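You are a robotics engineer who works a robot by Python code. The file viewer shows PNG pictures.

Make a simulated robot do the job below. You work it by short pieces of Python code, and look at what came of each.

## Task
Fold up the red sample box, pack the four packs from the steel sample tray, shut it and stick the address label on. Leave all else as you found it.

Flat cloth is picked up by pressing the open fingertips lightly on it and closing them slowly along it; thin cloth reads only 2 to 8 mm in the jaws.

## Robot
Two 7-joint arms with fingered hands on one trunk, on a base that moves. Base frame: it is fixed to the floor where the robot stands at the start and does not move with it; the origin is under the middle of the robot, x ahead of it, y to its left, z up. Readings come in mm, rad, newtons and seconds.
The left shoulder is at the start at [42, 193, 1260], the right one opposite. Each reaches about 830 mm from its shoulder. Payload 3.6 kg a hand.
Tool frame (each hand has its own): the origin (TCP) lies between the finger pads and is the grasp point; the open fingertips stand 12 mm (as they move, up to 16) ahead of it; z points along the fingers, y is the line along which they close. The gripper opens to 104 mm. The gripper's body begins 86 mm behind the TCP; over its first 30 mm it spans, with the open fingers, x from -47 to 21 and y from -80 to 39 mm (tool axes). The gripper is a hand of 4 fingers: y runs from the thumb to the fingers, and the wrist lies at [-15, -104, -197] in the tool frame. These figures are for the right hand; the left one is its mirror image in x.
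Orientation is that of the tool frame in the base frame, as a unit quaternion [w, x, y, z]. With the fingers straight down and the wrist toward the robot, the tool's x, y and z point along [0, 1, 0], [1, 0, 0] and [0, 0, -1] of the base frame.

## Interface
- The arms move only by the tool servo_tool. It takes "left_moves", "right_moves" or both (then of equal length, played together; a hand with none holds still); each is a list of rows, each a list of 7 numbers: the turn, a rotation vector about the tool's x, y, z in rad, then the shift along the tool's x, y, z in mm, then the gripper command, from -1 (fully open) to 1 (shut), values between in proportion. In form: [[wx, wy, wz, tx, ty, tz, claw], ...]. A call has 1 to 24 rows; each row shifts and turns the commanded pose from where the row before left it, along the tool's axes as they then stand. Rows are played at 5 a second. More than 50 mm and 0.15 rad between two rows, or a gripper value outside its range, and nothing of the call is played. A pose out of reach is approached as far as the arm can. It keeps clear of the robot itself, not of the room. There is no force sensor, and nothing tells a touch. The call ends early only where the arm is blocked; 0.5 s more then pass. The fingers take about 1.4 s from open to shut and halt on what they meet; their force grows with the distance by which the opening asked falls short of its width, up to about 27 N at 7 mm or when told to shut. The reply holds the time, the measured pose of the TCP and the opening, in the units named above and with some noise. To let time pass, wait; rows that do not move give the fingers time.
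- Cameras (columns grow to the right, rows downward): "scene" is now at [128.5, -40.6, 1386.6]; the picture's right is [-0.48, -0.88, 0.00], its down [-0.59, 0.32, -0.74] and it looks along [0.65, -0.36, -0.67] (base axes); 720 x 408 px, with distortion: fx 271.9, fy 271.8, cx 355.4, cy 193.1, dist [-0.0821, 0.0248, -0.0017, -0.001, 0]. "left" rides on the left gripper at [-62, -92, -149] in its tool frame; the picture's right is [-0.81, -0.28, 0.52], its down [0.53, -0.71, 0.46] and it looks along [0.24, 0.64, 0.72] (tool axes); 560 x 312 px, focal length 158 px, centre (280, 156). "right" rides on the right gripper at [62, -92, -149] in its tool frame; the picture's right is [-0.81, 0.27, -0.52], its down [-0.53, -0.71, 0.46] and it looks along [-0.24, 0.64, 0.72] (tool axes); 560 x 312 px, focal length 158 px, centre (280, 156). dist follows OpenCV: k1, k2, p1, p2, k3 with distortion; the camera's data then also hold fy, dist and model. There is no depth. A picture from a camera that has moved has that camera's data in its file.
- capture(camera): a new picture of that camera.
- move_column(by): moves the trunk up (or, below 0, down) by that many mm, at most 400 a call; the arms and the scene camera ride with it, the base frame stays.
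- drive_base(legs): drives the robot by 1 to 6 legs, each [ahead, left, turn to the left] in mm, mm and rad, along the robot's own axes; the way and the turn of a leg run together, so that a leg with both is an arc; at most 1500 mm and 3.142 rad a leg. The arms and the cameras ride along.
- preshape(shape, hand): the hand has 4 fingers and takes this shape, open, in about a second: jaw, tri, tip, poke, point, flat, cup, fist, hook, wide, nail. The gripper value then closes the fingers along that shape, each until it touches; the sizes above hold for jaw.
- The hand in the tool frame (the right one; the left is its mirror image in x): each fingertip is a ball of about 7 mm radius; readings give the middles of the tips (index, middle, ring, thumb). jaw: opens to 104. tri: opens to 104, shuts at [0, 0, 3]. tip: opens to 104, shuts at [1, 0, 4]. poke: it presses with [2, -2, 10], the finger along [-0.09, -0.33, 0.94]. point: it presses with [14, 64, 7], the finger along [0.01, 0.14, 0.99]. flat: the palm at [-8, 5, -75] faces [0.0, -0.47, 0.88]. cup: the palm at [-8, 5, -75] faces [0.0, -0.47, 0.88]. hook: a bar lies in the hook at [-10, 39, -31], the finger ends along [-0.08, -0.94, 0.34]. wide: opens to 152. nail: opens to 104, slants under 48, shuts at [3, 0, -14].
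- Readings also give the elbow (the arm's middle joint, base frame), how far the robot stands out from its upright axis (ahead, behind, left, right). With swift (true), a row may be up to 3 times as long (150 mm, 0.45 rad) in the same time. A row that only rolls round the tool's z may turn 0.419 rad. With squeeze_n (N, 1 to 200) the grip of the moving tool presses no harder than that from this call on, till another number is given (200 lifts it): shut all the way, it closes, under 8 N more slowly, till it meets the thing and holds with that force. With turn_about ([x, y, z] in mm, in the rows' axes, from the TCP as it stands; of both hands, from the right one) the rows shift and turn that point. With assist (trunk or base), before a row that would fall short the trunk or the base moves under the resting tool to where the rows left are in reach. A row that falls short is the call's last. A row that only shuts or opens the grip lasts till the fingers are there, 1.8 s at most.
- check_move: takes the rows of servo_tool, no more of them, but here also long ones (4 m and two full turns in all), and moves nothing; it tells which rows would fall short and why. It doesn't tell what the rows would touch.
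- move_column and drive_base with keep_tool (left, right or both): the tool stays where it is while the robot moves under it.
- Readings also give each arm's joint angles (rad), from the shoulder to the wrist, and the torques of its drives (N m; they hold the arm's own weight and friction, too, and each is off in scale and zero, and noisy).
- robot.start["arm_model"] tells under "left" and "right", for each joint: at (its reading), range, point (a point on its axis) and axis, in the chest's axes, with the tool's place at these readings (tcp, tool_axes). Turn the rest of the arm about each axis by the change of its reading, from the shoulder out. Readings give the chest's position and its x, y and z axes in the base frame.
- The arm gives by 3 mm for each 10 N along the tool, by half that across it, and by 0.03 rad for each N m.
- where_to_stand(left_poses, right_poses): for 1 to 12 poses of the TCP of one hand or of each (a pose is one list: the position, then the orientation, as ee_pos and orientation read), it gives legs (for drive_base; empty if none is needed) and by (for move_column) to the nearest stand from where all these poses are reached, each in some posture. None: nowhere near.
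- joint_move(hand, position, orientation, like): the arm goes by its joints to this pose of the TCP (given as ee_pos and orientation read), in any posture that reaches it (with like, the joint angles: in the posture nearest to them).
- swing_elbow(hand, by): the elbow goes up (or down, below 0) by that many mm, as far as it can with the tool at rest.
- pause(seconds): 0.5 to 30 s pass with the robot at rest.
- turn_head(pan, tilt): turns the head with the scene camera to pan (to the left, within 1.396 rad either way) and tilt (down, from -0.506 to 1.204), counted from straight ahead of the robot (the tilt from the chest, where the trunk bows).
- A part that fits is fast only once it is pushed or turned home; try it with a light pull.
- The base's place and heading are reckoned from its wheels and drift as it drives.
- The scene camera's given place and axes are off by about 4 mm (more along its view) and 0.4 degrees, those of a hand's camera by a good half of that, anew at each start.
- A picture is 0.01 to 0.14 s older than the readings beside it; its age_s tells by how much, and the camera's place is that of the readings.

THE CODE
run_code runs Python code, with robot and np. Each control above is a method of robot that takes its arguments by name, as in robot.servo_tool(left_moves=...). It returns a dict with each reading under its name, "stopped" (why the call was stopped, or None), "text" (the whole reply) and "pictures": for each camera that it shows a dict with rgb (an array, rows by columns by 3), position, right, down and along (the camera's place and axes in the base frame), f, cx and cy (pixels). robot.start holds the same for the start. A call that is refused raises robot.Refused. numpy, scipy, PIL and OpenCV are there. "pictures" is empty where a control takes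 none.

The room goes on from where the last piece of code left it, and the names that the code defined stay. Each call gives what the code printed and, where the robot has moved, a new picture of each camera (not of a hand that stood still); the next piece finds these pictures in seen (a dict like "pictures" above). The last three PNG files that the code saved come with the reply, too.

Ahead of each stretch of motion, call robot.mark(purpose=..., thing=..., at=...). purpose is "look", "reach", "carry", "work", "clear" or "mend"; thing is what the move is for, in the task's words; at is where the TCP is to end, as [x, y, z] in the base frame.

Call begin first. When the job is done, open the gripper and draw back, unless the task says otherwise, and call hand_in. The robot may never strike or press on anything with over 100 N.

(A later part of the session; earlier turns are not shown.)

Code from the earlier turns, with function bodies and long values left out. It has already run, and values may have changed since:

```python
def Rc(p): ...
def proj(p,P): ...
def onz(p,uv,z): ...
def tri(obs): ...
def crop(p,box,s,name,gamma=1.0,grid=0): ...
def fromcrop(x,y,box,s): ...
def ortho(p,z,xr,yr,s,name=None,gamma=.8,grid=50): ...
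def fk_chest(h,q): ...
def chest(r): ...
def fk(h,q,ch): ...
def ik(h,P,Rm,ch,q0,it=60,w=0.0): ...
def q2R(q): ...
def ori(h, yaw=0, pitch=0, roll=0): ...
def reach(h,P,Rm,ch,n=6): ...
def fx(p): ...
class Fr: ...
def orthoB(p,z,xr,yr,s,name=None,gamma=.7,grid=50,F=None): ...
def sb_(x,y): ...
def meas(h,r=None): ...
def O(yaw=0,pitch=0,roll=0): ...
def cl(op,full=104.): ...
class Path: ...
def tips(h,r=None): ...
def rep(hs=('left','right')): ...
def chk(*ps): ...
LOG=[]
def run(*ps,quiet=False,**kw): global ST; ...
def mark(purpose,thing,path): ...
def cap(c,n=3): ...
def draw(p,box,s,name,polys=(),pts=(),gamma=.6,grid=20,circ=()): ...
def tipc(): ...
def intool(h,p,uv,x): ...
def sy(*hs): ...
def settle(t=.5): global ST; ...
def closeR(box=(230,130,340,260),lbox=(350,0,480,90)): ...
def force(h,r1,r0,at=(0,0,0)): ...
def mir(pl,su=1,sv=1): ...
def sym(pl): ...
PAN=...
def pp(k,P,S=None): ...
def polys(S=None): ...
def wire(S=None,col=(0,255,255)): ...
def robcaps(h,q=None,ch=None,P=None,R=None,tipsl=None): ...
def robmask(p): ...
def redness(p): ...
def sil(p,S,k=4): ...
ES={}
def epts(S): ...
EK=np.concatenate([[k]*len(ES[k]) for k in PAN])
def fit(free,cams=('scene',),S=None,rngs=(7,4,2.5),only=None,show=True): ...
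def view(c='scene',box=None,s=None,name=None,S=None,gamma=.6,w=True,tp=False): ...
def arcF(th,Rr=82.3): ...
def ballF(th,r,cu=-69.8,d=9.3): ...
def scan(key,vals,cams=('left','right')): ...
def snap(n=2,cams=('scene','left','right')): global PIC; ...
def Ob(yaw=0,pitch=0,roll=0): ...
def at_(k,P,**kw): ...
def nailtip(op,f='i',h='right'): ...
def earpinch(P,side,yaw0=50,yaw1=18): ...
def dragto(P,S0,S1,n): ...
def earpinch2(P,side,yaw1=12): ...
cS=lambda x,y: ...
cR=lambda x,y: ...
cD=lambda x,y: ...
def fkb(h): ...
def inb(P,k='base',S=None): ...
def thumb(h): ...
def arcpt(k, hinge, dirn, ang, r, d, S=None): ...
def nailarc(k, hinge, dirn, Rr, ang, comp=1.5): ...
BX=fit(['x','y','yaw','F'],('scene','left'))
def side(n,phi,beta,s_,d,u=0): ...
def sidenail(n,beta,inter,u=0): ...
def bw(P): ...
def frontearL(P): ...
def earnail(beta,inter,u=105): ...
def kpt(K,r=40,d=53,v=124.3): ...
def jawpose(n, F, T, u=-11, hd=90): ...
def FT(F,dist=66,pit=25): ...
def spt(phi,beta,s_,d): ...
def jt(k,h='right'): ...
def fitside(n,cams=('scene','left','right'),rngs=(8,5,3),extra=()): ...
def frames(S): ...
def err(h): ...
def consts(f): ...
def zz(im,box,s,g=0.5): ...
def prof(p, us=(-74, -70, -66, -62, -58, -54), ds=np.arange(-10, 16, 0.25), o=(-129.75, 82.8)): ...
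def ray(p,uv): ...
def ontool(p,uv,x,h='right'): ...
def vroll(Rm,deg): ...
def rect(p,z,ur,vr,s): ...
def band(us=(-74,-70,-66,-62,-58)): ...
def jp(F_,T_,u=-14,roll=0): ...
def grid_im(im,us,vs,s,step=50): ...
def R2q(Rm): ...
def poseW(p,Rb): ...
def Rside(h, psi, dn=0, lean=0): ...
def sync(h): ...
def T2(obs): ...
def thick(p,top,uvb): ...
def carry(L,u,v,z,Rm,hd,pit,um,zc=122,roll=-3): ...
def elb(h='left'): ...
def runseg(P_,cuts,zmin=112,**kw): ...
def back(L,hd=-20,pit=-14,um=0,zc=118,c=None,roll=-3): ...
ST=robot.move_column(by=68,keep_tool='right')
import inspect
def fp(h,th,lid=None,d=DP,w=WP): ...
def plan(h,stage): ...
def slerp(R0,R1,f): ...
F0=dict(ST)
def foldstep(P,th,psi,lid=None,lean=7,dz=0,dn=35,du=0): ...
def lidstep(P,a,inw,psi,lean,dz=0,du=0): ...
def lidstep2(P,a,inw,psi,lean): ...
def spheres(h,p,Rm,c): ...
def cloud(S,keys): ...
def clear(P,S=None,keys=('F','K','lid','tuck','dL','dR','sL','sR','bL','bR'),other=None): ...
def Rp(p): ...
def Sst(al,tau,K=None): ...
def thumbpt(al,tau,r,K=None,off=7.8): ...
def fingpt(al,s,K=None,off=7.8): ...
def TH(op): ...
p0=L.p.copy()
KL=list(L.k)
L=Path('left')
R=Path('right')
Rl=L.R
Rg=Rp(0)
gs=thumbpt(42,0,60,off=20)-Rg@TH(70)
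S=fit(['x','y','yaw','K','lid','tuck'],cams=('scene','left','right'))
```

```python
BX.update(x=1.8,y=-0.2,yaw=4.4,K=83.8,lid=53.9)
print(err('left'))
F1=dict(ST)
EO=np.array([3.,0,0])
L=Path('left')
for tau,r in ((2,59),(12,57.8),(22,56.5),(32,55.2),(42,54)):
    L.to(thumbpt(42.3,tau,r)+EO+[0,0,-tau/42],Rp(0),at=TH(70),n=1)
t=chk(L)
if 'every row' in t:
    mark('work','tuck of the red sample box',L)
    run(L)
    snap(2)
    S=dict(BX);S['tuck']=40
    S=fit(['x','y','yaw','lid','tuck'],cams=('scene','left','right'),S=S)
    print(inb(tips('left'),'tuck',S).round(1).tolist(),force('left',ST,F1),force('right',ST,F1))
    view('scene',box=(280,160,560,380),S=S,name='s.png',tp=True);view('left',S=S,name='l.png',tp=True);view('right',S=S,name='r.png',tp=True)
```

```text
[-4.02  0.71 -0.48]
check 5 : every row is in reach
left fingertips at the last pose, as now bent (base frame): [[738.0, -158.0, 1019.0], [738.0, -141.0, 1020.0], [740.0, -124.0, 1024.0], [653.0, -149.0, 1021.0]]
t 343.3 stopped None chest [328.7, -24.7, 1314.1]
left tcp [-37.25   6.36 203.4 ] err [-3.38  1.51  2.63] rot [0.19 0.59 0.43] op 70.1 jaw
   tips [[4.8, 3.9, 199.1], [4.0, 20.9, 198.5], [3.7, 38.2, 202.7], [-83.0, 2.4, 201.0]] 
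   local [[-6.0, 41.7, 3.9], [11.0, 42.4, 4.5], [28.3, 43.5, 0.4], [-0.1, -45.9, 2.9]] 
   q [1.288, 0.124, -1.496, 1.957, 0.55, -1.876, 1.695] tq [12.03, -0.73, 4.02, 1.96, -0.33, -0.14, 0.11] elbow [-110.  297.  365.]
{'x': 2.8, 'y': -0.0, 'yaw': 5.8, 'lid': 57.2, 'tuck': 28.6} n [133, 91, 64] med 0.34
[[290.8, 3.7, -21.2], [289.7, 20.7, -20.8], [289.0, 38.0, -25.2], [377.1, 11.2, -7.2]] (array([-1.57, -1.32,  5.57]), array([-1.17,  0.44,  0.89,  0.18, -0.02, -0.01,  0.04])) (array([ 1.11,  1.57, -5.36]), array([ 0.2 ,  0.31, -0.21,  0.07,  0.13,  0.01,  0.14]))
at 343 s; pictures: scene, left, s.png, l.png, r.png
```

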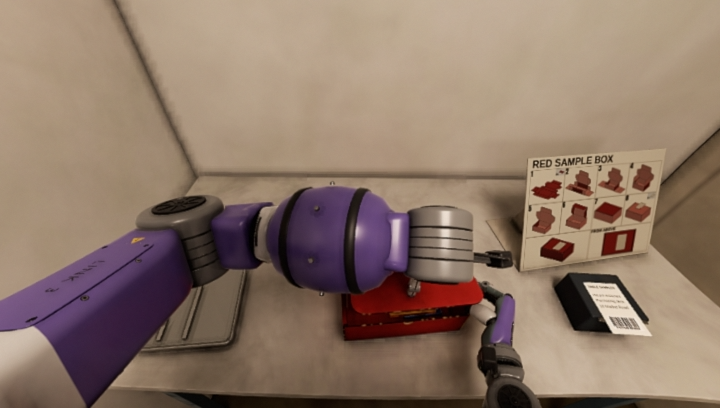

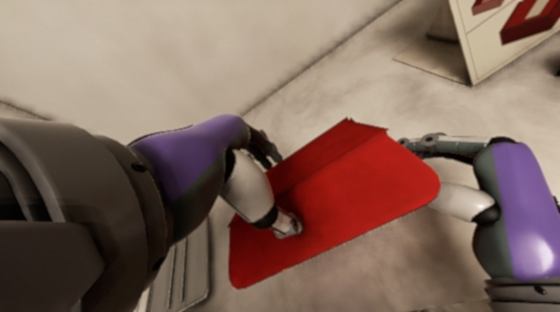

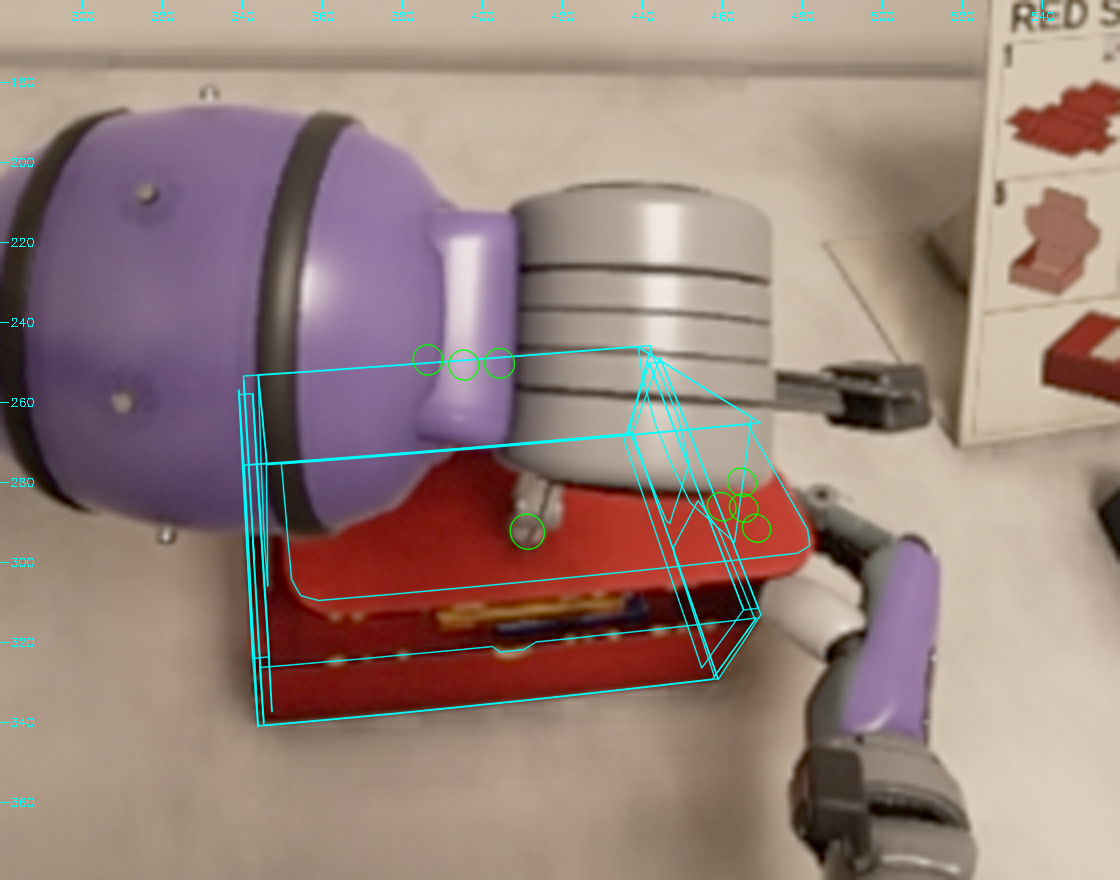

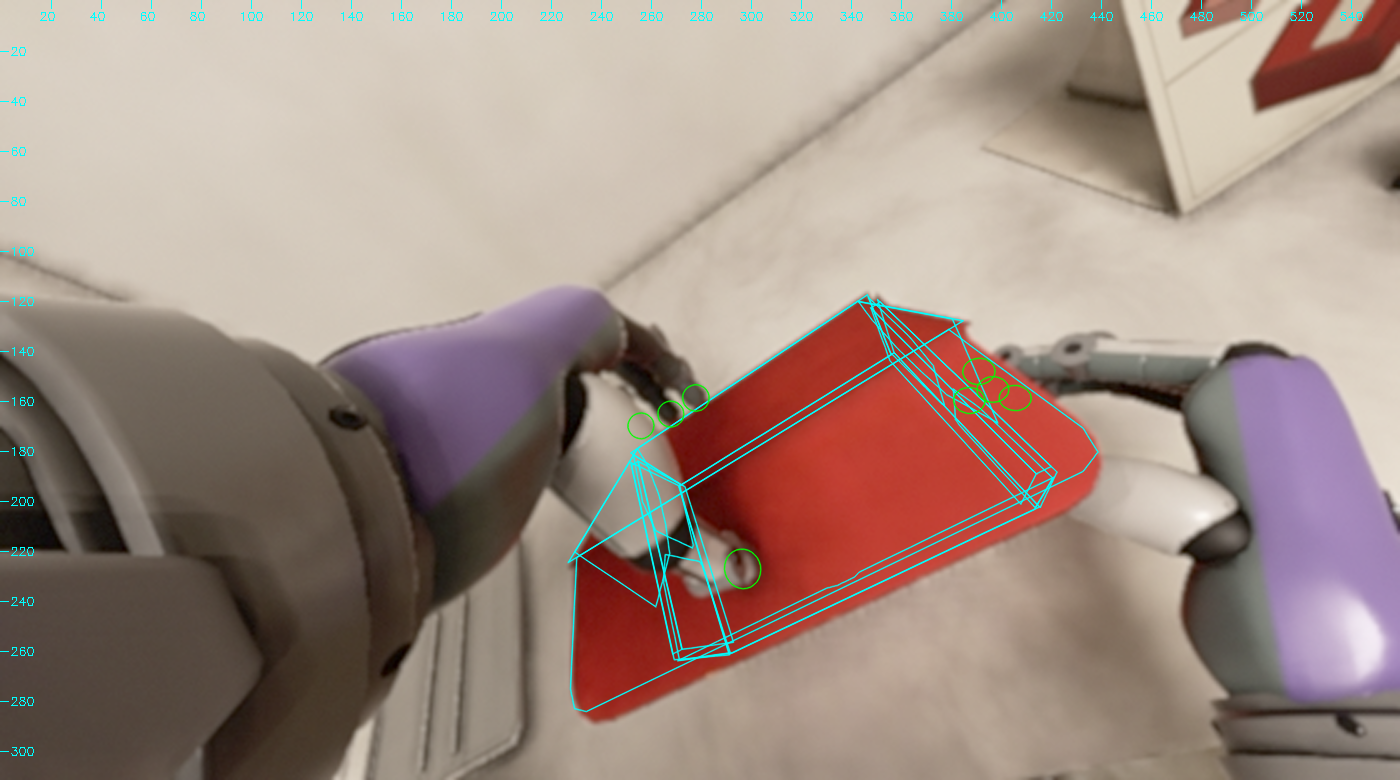

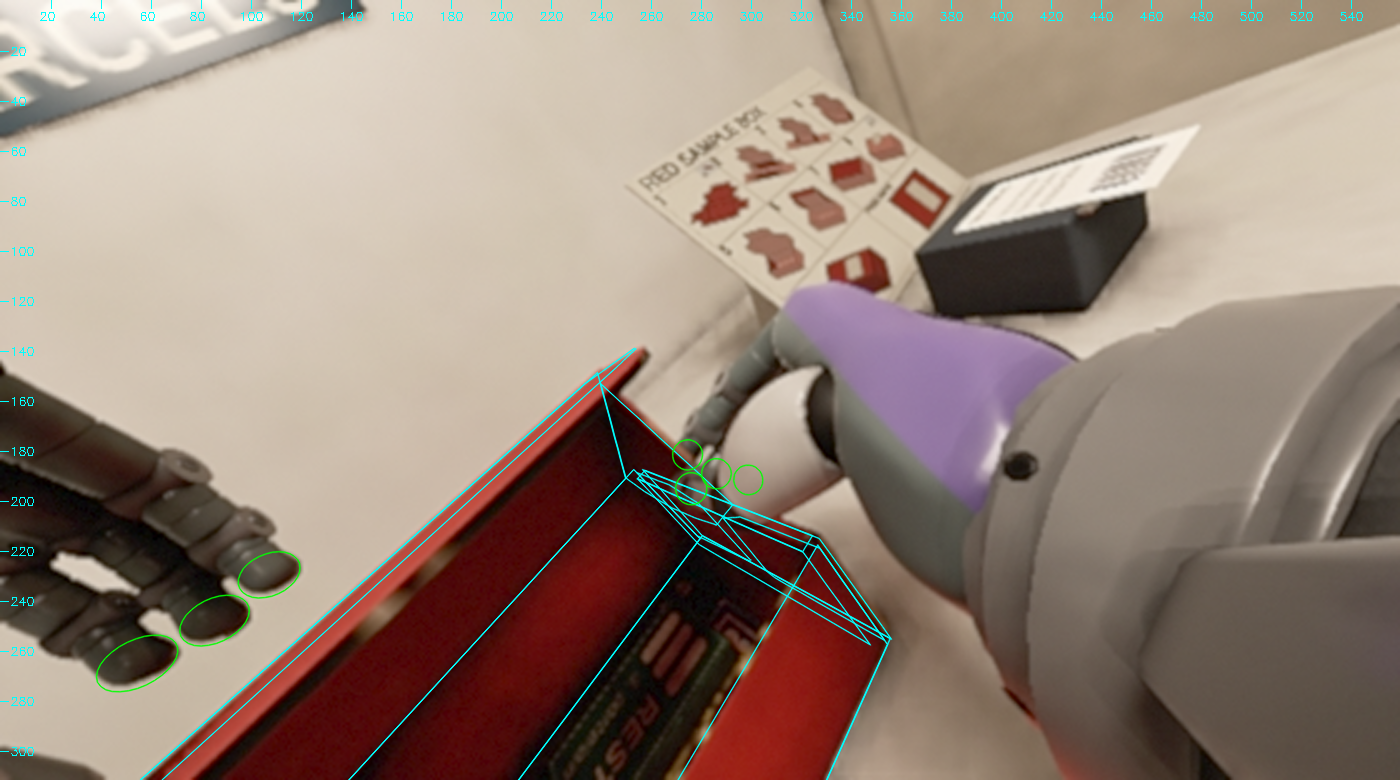

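```python
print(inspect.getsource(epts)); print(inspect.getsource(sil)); print(type(EK),len(EK))
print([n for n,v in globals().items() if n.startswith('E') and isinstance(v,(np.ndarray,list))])
rep(['right']); print(err('right'),err('left'))
S2_=dict(S);S2_.update(K=86,lid=56,tuck=30)
S2_=fit(['x','y','yaw','K','lid','tuck'],cams=('scene','left','right'),S=S2_,rngs=(12,8,5,3))
view('scene',box=(280,230,560,380),S=S2_,name='s.png',tp=True);view('left',S=S2_,name='l.png',tp=True);view('right',S=S2_,name='r.png',tp=True)
```

```text
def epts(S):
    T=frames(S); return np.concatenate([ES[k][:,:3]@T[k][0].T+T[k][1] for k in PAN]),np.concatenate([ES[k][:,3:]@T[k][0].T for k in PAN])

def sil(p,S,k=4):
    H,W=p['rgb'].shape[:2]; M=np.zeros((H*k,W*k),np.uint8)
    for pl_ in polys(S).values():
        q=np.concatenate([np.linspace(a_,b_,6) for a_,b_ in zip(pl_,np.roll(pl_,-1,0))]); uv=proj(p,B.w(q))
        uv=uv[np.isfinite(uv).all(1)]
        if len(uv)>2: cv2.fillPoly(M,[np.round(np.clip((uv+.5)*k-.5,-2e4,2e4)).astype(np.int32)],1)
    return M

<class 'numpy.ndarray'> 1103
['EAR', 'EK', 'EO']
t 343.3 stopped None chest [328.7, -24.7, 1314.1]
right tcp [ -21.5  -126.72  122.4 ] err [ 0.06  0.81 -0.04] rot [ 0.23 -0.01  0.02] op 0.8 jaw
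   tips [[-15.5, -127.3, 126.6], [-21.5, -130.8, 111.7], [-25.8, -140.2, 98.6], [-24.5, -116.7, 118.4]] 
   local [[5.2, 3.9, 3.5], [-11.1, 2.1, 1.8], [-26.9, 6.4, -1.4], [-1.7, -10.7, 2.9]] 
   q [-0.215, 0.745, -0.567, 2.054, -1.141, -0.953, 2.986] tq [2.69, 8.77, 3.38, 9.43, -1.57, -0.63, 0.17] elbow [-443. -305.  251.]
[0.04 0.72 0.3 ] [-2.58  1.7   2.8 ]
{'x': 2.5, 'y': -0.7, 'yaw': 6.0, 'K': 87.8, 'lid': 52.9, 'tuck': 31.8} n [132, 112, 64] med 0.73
at 343 s; pictures: s.png, l.png, r.png
```

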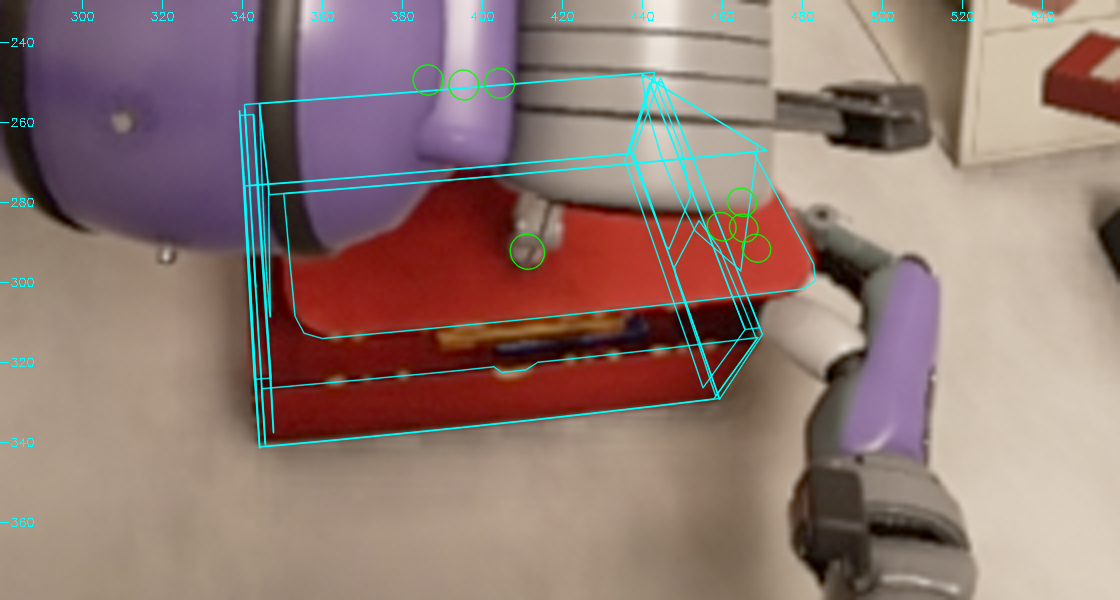

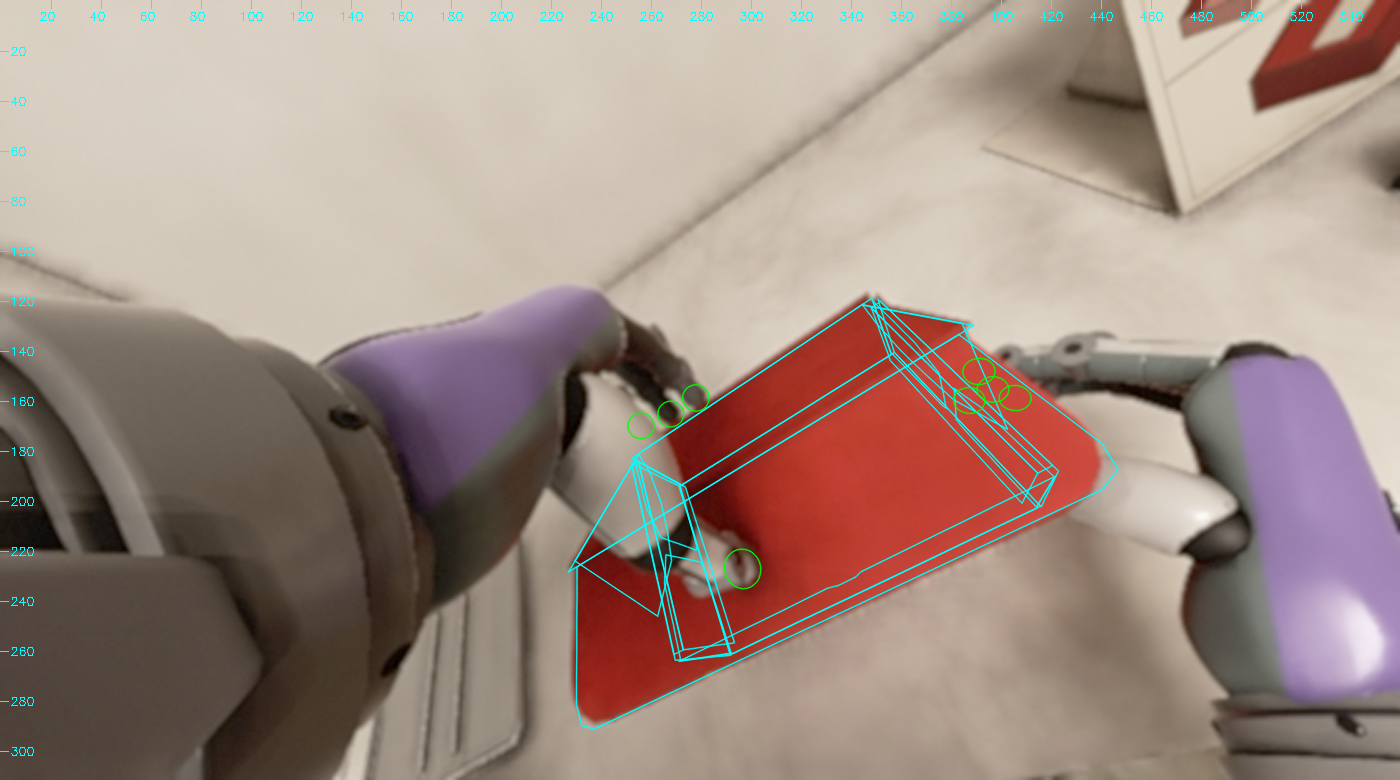

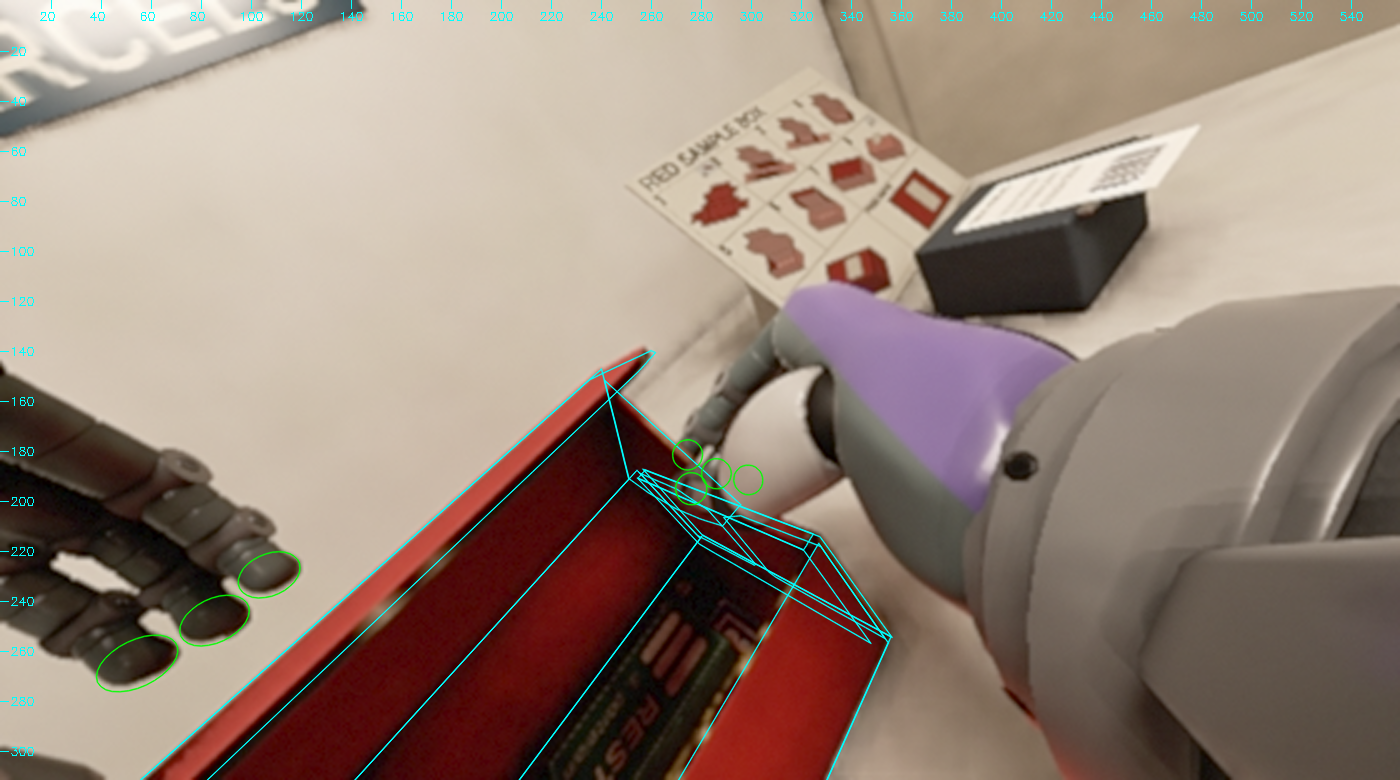

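```python
def settuck(Lt,hw=112.5,rc=20):
    global EK
    a=np.radians([0,22.5,45,67.5,90]); c=[(323+Lt-rc+rc*np.sin(t),hw-rc+rc*np.cos(t)) for t in a]
    pl=[(323,hw)]+c+[(x,-y) for x,y in c[::-1]]+[(323,-hw)]
    PAN['tuck']=PAN['tuck'][:3]+(pl,)
    pl=np.array(pl,float); E_=[]
    for p_,q_ in zip(pl,np.roll(pl,-1,0)):
        n=max(1,int(np.linalg.norm(q_-p_)/6)); d=(q_-p_)/np.linalg.norm(q_-p_)
        for f in (np.arange(n)+.5)/n: E_.append([*(p_+(q_-p_)*f),0,*d,0])
    ES['tuck']=np.array(E_); EK=np.concatenate([[k]*len(ES[k]) for k in PAN])
print(ES['lid'][:2],EK[:2])
for Lt in (73,75,77,79):
    settuck(Lt); S3_=dict(S2_); S3_.update(K=85.5,lid=55.5)
    print(Lt,end=' '); S3_=fit(['x','y','yaw','K','lid','tuck'],cams=('scene','left','right'),S=S3_,rngs=(8,5,3))
```

```text
[[168.1  116.5    0.     1.     0.     0.  ]
 [175.31 116.5    0.     1.     0.     0.  ]] ['base' 'base']
73 {'x': -1.5, 'y': 1.3, 'yaw': 8.2, 'K': 83.4, 'lid': 57.4, 'tuck': 32.2} n [118, 150, 67] med 0.86
75 {'x': 2.5, 'y': -0.5, 'yaw': 6.0, 'K': 86.4, 'lid': 54.4, 'tuck': 31.8} n [132, 119, 71] med 0.63
77 {'x': 2.6, 'y': -0.3, 'yaw': 5.9, 'K': 85.1, 'lid': 55.8, 'tuck': 31.6} n [134, 125, 72] med 0.57
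79 {'x': 2.5, 'y': -0.2, 'yaw': 5.7, 'K': 83.7, 'lid': 57.2, 'tuck': 31.3} n [133, 122, 72] med 0.35
at 343 s; pictures: none, as the robot has not moved
```

```python
settuck(78.5); BX.update(S3_); BX.update(K=84,lid=56.9)
tp_=inb(tips('left'),'tuck',BX); print(tp_.round(1)); r0=tp_[3,0]-323; VT=tp_[3,1]
al0=180-BX['K']-BX['lid']
base=thumbpt(al0,BX['tuck'],r0)
L=Path('left'); c0=L.p.copy()
for tau in (40,49):
    L.to(c0+thumbpt(al0+(tau-31)/18*.4,tau,r0-(tau-BX['tuck'])*.14)-base+[0,0,-(tau-31)/18*.7],n=1)
print(c0,L.p)
mark('work','tuck of the red sample box',L)
run(L)
snap(2)
S=dict(BX);S['tuck']=47
S=fit(['x','y','yaw','lid','tuck'],cams=('scene','left','right'),S=S,rngs=(9,5,3))
print(inb(tips('left'),'tuck',S).round(1).tolist(),force('left',ST,F1),force('right',ST,F1)); rep(['right'])
view('scene',box=(280,230,560,380),S=S,name='s.png',tp=True);view('left',S=S,name='l.png',tp=True);view('right',S=S,name='r.png',tp=True)
```

```text
[[289.4   3.8 -19.5]
 [288.4  20.8 -19.1]
 [287.5  38.1 -23.4]
 [376.3  11.1  -9.5]]
[-33.87   4.85 200.77] [-32.84   4.95 185.27]
t 344.2 stopped None chest [328.7, -24.7, 1314.1]
left tcp [-34.87   5.82 186.6 ] err [-2.03  0.87  1.33] rot [0.19 0.59 0.43] op 68.6 jaw
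   tips [[7.1, 3.4, 182.3], [6.4, 20.4, 181.7], [6.1, 37.7, 185.9], [-78.7, 2.1, 183.8]] 
   local [[-6.0, 41.7, 3.9], [11.0, 42.4, 4.5], [28.3, 43.5, 0.4], [0.0, -44.0, 3.2]] 
   q [1.262, 0.126, -1.525, 1.936, 0.515, -1.843, 1.698] tq [12.87, -1.14, 4.26, 2.36, -0.68, -0.08, 0.12] elbow [-115.  295.  352.]
{'x': 2.7, 'y': -0.7, 'yaw': 5.5, 'lid': 56.7, 'tuck': 51.3} n [125, 124, 51] med 0.33
[[286.6, 3.6, 10.3], [285.9, 20.6, 11.0], [283.7, 37.8, 7.2], [370.0, 10.5, -9.1]] (array([-1.91, -0.98,  3.65]), array([-1.15,  0.28,  0.44,  0.44, -0.1 , -0.02,  0.02])) (array([ 2.44,  0.97, -5.63]), array([ 0.22, -0.47, -0.27, -0.24,  0.11, -0.01,  0.2 ]))
t 344.2 stopped None chest [328.7, -24.7, 1314.1]
right tcp [ -21.17 -126.98  122.8 ] err [0.39 0.54 0.36] rot [ 0.23 -0.01  0.02] op 0.8 jaw
   tips [[-15.0, -127.3, 127.2], [-21.2, -131.1, 112.1], [-25.5, -140.5, 99.0], [-24.2, -116.9, 118.8]] 
   local [[5.5, 3.8, 3.7], [-11.1, 2.1, 1.8], [-26.9, 6.4, -1.4], [-1.7, -10.7, 2.9]] 
   q [-0.213, 0.745, -0.567, 2.054, -1.14, -0.953, 2.985] tq [2.33, 7.85, 2.87, 9.35, -1.62, -0.52, 0.23] elbow [-443. -305.  251.]
at 344 s; pictures: scene, left, s.png, l.png, r.png
```

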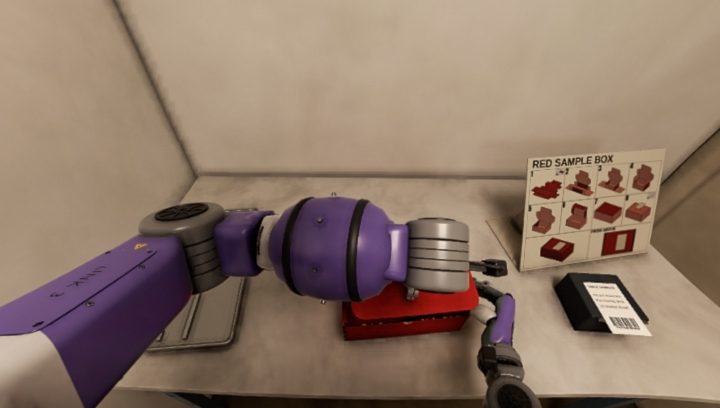

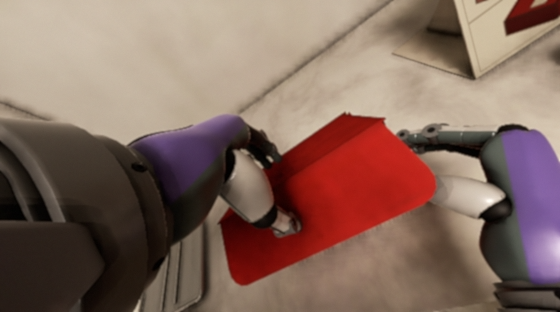

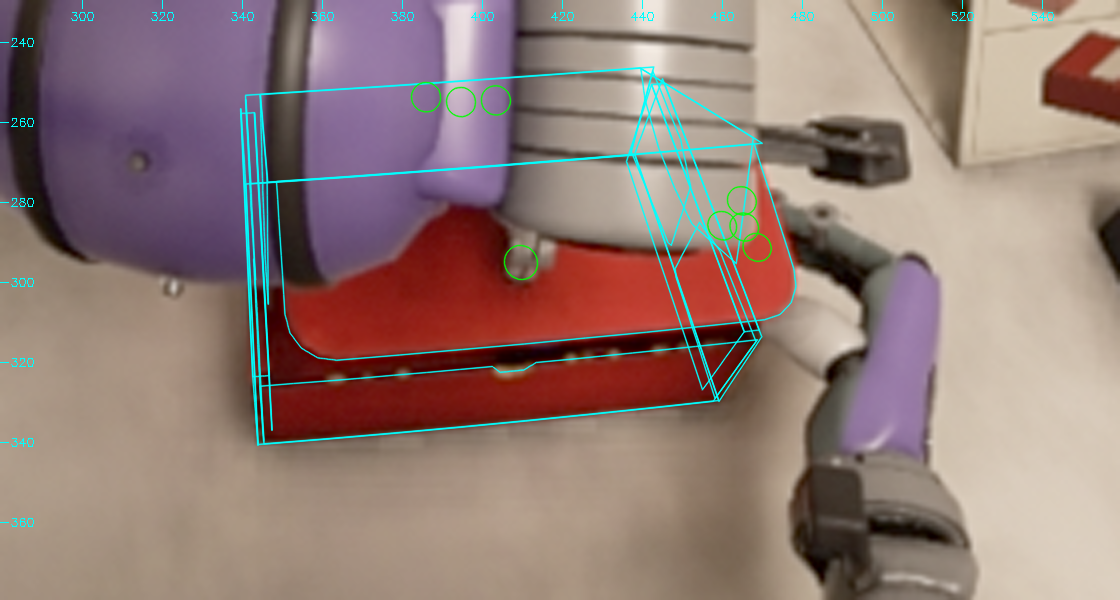

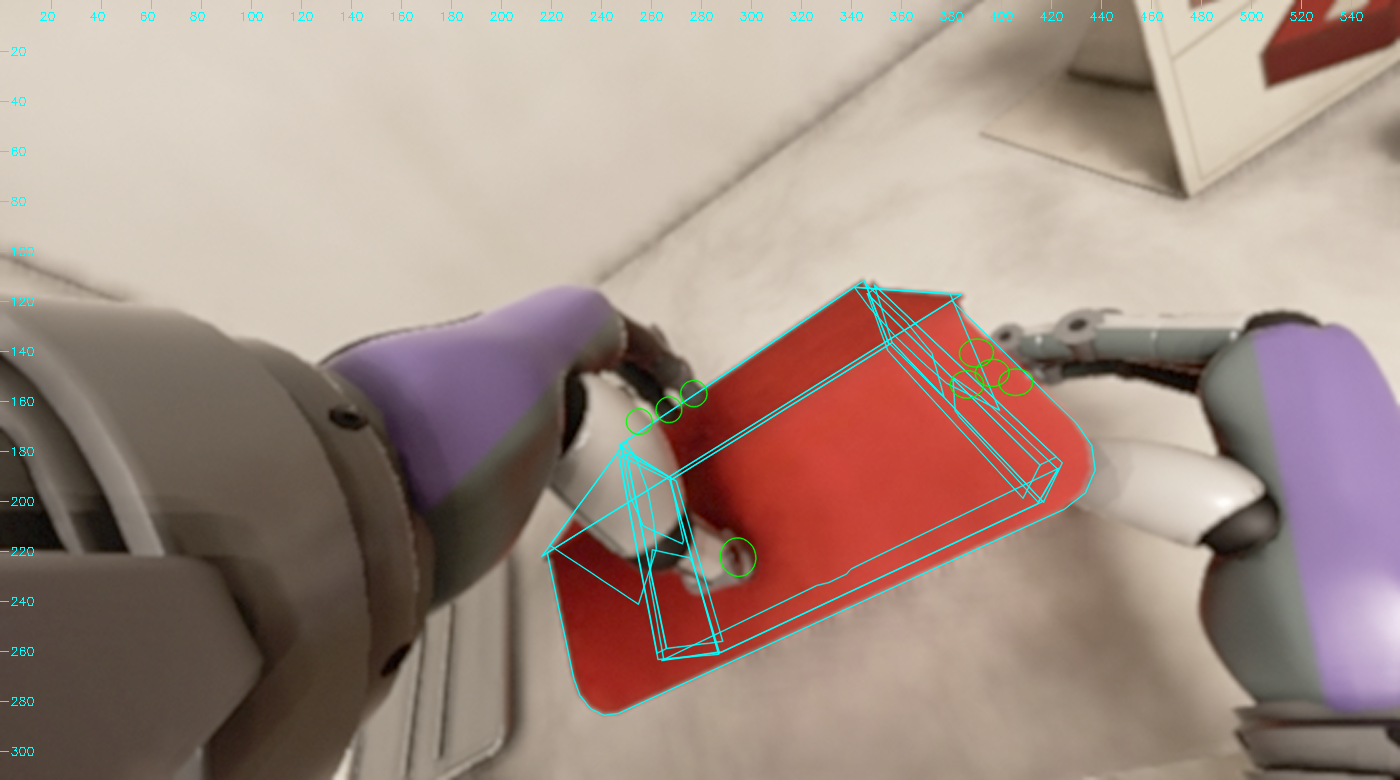

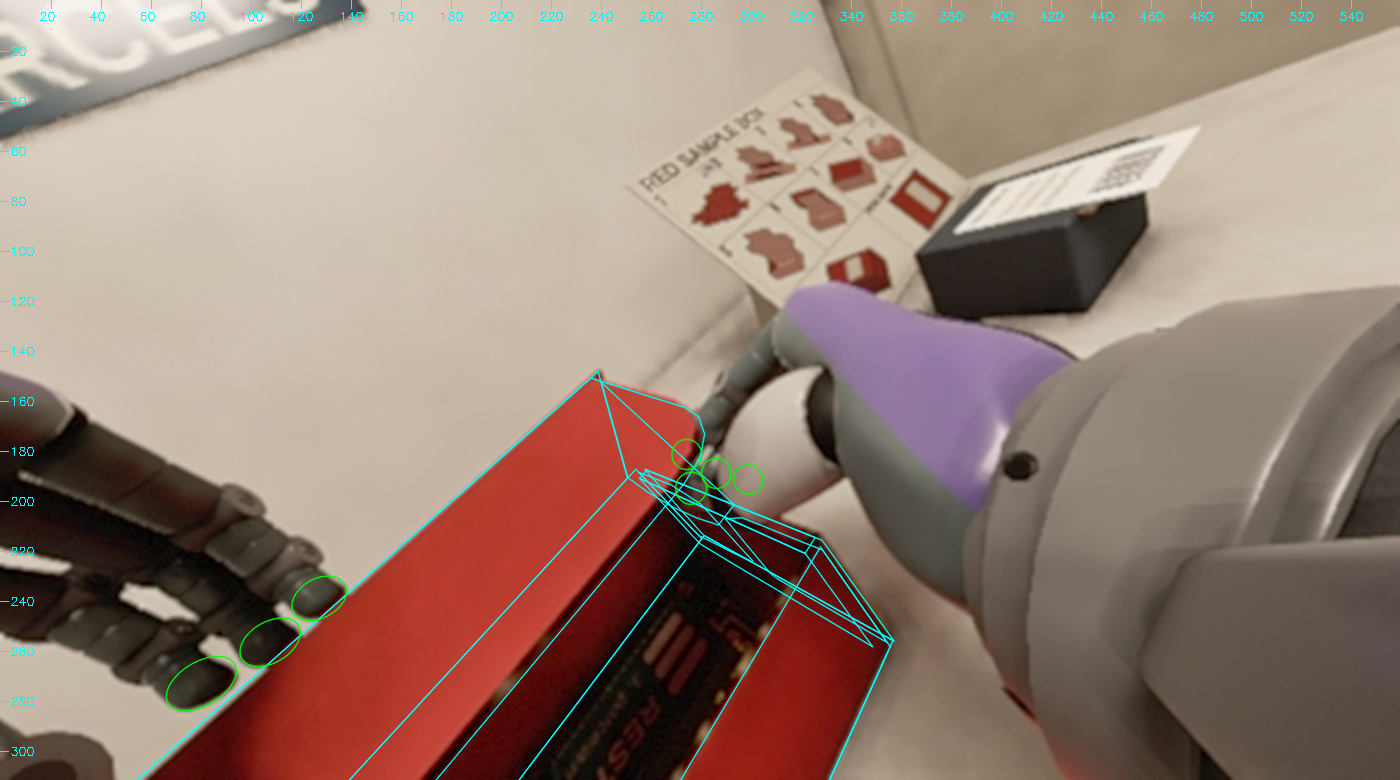

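```python
BX.update(S)
R=Path('right'); L=Path('left'); Rr=R.R; p0=R.p.copy()
R.to(p0+[0,-4,0],c=cl(22),n=1).wait(1)
R.to(p0+[-18,-14,0],n=1).to(p0+[-34,-28,0],n=1).to(p0+[-42,-52,2],n=1).to(p0+[-44,-80,6],c=cl(28),n=1)
clear(R,other=L); t=chk(R)
```

```text
0 [ -22. -132.  122.] op 22 dR 2 sph 15  other 95
1 [ -22. -132.  122.] op 22 dR 2 sph 15  other 95
2 [ -40. -142.  122.] op 22 dR 6 sph 15  other 106
3 [ -56. -156.  122.] op 22 dR 24 sph 15  other 119
4 [ -64. -180.  124.] op 22 sR 39 sph 15  other 132
5 [ -66. -208.  128.] op 28 sR 60 sph 15  other 145
check 6 : every row is in reach
right fingertips at the last pose, as now bent (base frame): [[648.0, -360.0, 957.0], [641.0, -363.0, 942.0], [636.0, -371.0, 929.0], [640.0, -348.0, 949.0]]
at 344 s; pictures: scene
```

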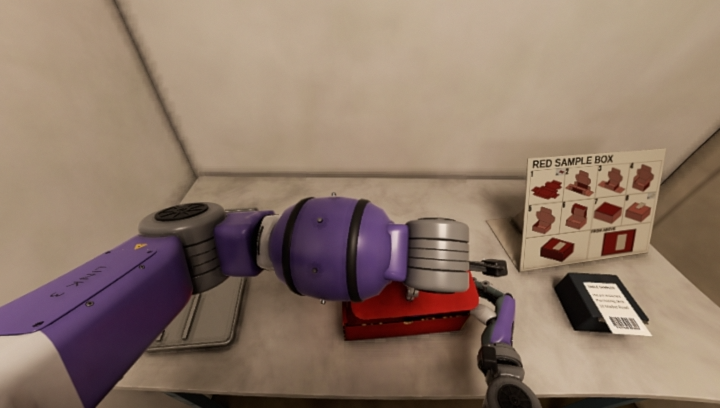

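```python
R=Path('right')
R.to(p0+[0,1,0],c=cl(22),n=1).wait(1)
R.to(p0+[-18,-6,0],n=1).to(p0+[-34,-22,0],n=1).to(p0+[-42,-48,2],n=1).to(p0+[-44,-76,6],c=cl(28),n=1)
clear(R,other=L)
mark('clear','right dust flap',R)
run(R)
snap(2)
S=fit(['x','y','yaw','lid','tuck'],cams=('scene','left','right'),rngs=(9,5,3))
print(inb(tips('left'),'tuck',S).round(1).tolist(),force('left',ST,F1)); rep(['left'])
view('scene',box=(280,230,560,380),S=S,name='s.png',tp=True);view('left',S=S,name='l.png',tp=True);view('right',S=S,name='r.png',tp=True)
```

```text
0 [ -22. -127.  122.] op 22 dR 6 sph 15  other 94
1 [ -22. -127.  122.] op 22 dR 6 sph 15  other 94
2 [ -40. -134.  122.] op 22 dR 8 sph 15  other 104
3 [ -56. -150.  122.] op 22 dR 22 sph 15  other 117
4 [ -64. -176.  124.] op 22 sR 37 sph 15  other 130
5 [ -66. -204.  128.] op 28 sR 57 sph 15  other 143
t 346.0 stopped None chest [329.2, -25.2, 1311.6]
right tcp [ -65.68 -203.27  129.8 ] err [-0.12  0.26  1.36] rot [-0.05  0.11  0.15] op 29.1 jaw
   tips [[-51.4, -218.7, 137.0], [-54.8, -223.4, 121.4], [-62.1, -229.4, 107.9], [-74.0, -183.0, 125.2]] 
   local [[5.7, 21.2, 3.4], [-10.9, 21.5, 3.8], [-26.8, 21.3, -0.4], [-0.6, -22.2, 2.8]] 
   q [-0.607, 0.456, 0.054, 2.1, -1.299, -0.398, 3.011] tq [-1.52, 4.98, 1.64, 7.55, -0.46, -0.28, 0.0] elbow [-557. -243.  259.]
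{'x': 2.0, 'y': 0.6, 'yaw': 5.1, 'lid': 61.1, 'tuck': 38.1} n [154, 126, 120] med 0.41
[[276.9, 2.6, -1.9], [276.2, 19.6, -1.3], [274.8, 36.9, -5.5], [359.5, 8.2, -7.1]] (array([-0.05, -0.73,  0.3 ]), array([-1.04, -1.27, -0.12, -0.18, -0.18, -0.11,  0.01]))
t 346.0 stopped None chest [329.2, -25.2, 1311.6]
left tcp [-34.71   6.14 183.4 ] err [-1.87  1.19 -1.87] rot [0.32 0.03 0.43] op 71.0 jaw
   tips [[7.3, 3.7, 179.5], [6.6, 20.7, 179.0], [6.3, 38.0, 183.2], [-75.5, 1.9, 180.1]] 
   local [[-6.0, 41.7, 3.9], [11.0, 42.4, 4.5], [28.3, 43.5, 0.4], [-0.8, -41.0, 3.3]] 
   q [1.265, 0.126, -1.527, 1.939, 0.506, -1.85, 1.7] tq [13.6, -3.68, 4.44, 2.68, -0.74, -0.09, 0.12] elbow [-115.  296.  353.]
at 346 s; pictures: scene, right, s.png, l.png, r.png
```

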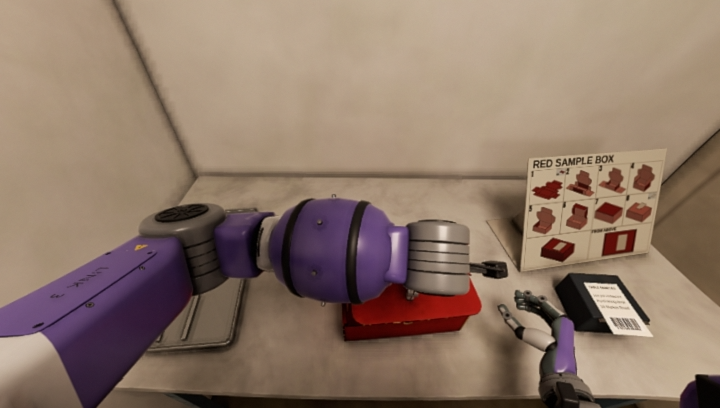

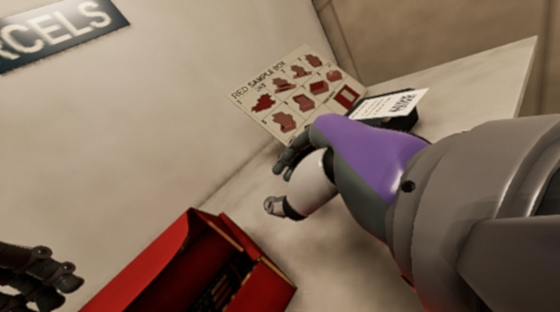

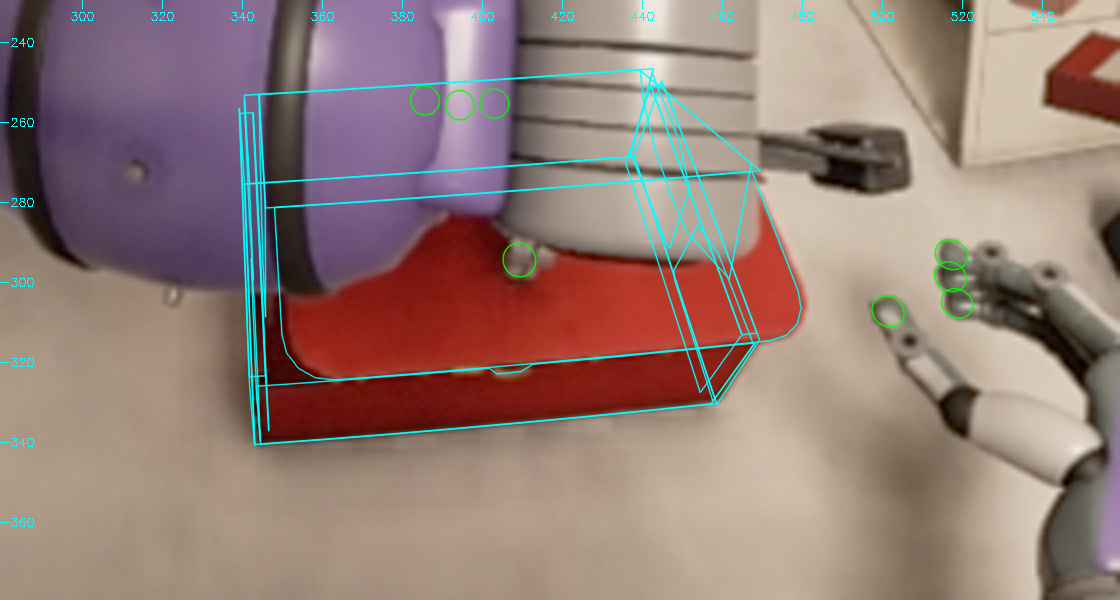

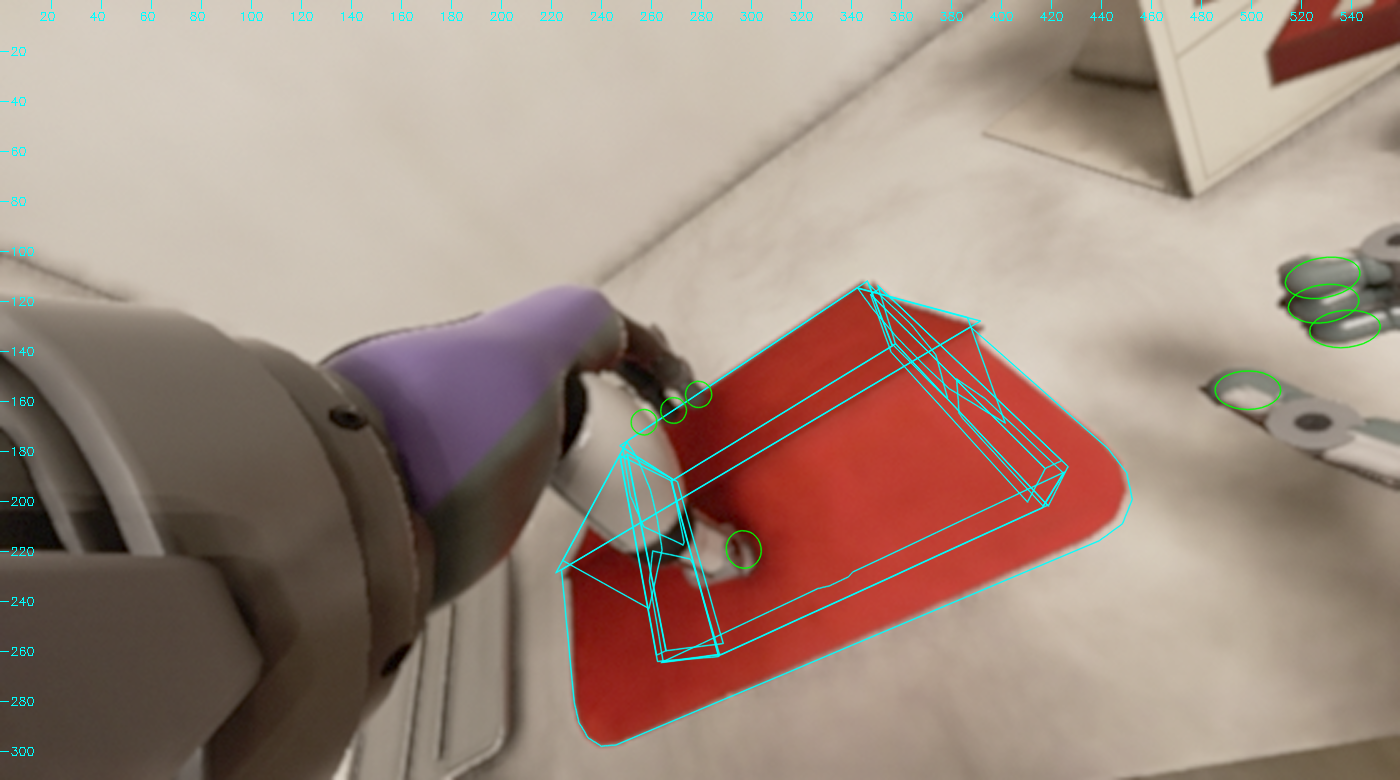

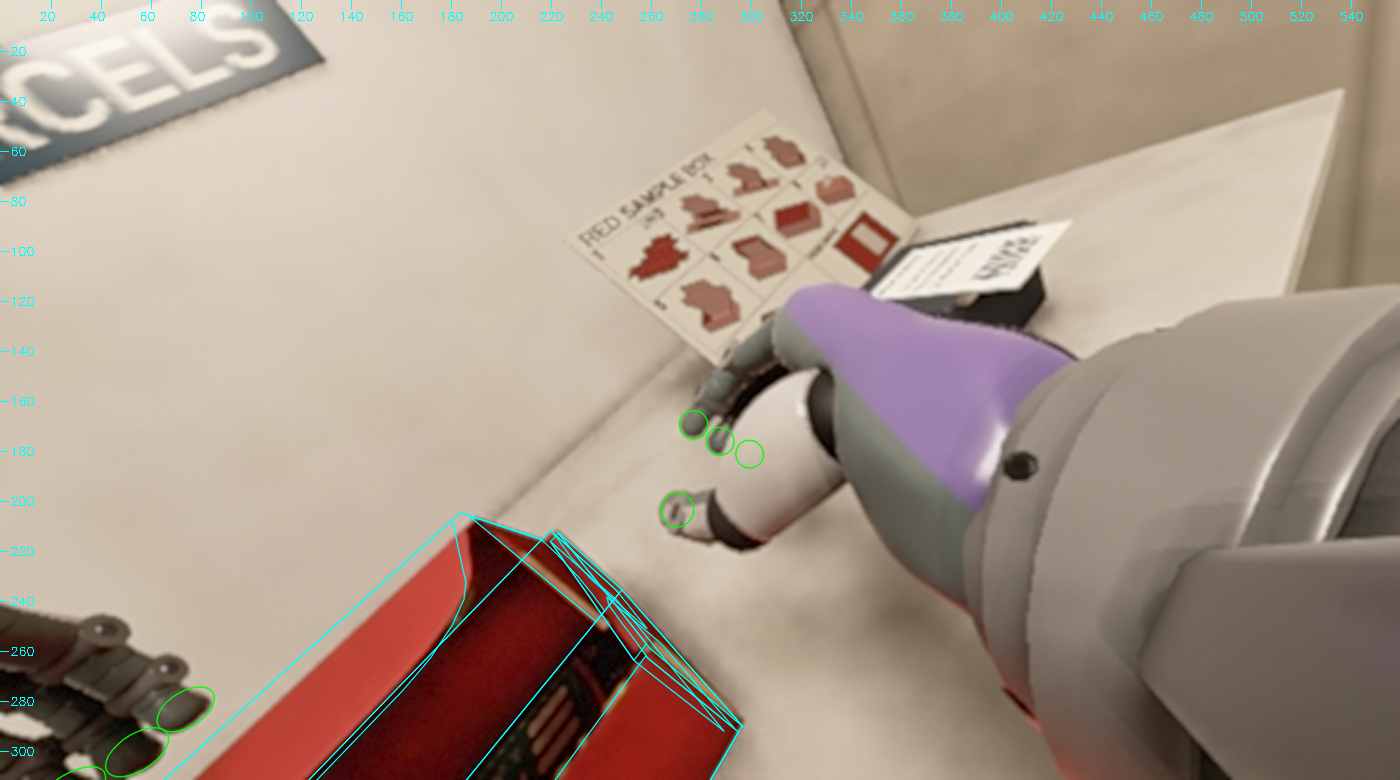

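```python
for init in ((63,34),(64,30),(62,36)):
    S=dict(BX);S.update(lid=init[0],tuck=init[1],yaw=5.1,x=2,y=.5)
    S=fit(['x','y','yaw','K','lid','tuck'],cams=('scene','left','right'),S=S,rngs=(9,6,4,3))
    print(inb(tips('left'),'tuck',S).round(1).tolist())
print(err('left'))
for r in LOG[-6:]: print(r['time'],r['left_joint torques'],r['right_joint torques'])
view('scene',box=(280,230,560,380),S=S,name='s.png',tp=True);view('left',box=(180,80,480,312),s=4,S=S,name='l.png',tp=True);view('right',box=(0,180,320,312),s=4,S=S,name='r.png',tp=True)
```

```text
{'x': 1.3, 'y': -0.0, 'yaw': 5.3, 'K': 80.8, 'lid': 66.8, 'tuck': 28.9} n [155, 136, 155] med 0.36
[[278.1, 3.1, -13.5], [277.2, 20.1, -13.0], [276.3, 37.4, -17.3], [360.6, 9.0, -8.9]]
{'x': 1.3, 'y': -0.0, 'yaw': 5.3, 'K': 80.8, 'lid': 66.8, 'tuck': 28.9} n [155, 136, 155] med 0.37
[[278.1, 3.1, -13.5], [277.2, 20.1, -13.0], [276.3, 37.4, -17.3], [360.6, 9.0, -8.9]]
{'x': 1.3, 'y': -0.0, 'yaw': 5.3, 'K': 80.8, 'lid': 66.8, 'tuck': 28.9} n [155, 136, 155] med 0.36
[[278.1, 3.1, -13.5], [277.2, 20.1, -13.0], [276.3, 37.4, -17.3], [360.6, 9.0, -8.9]]
[-2.12  1.21 -1.78]
336.3 [2.94, -6.15, -0.75, 5.93, 0.62, 2.96, -0.24] [0.28, 4.46, -1.38, 9.78, -0.93, 2.78, -0.49]
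338.1 [5.73, -0.65, 2.33, 6.48, -1.13, 0.06, 0.11] [0.64, 6.53, 1.9, 7.08, -0.77, 0.04, -0.13]
341.9 [14.73, -2.79, 4.72, 3.02, -0.6, 0.18, 0.14] [0.93, 7.98, 1.93, 7.71, -0.95, -0.13, -0.17]
343.3 [12.03, -0.73, 4.02, 1.96, -0.33, -0.14, 0.11] [2.69, 8.77, 3.38, 9.43, -1.57, -0.63, 0.17]
344.2 [12.87, -1.14, 4.26, 2.36, -0.68, -0.08, 0.12] [2.33, 7.85, 2.87, 9.35, -1.62, -0.52, 0.23]
346.0 [13.6, -3.68, 4.44, 2.68, -0.74, -0.09, 0.12] [-1.52, 4.98, 1.64, 7.55, -0.46, -0.28, 0.0]
at 346 s; pictures: s.png, l.png, r.png
```

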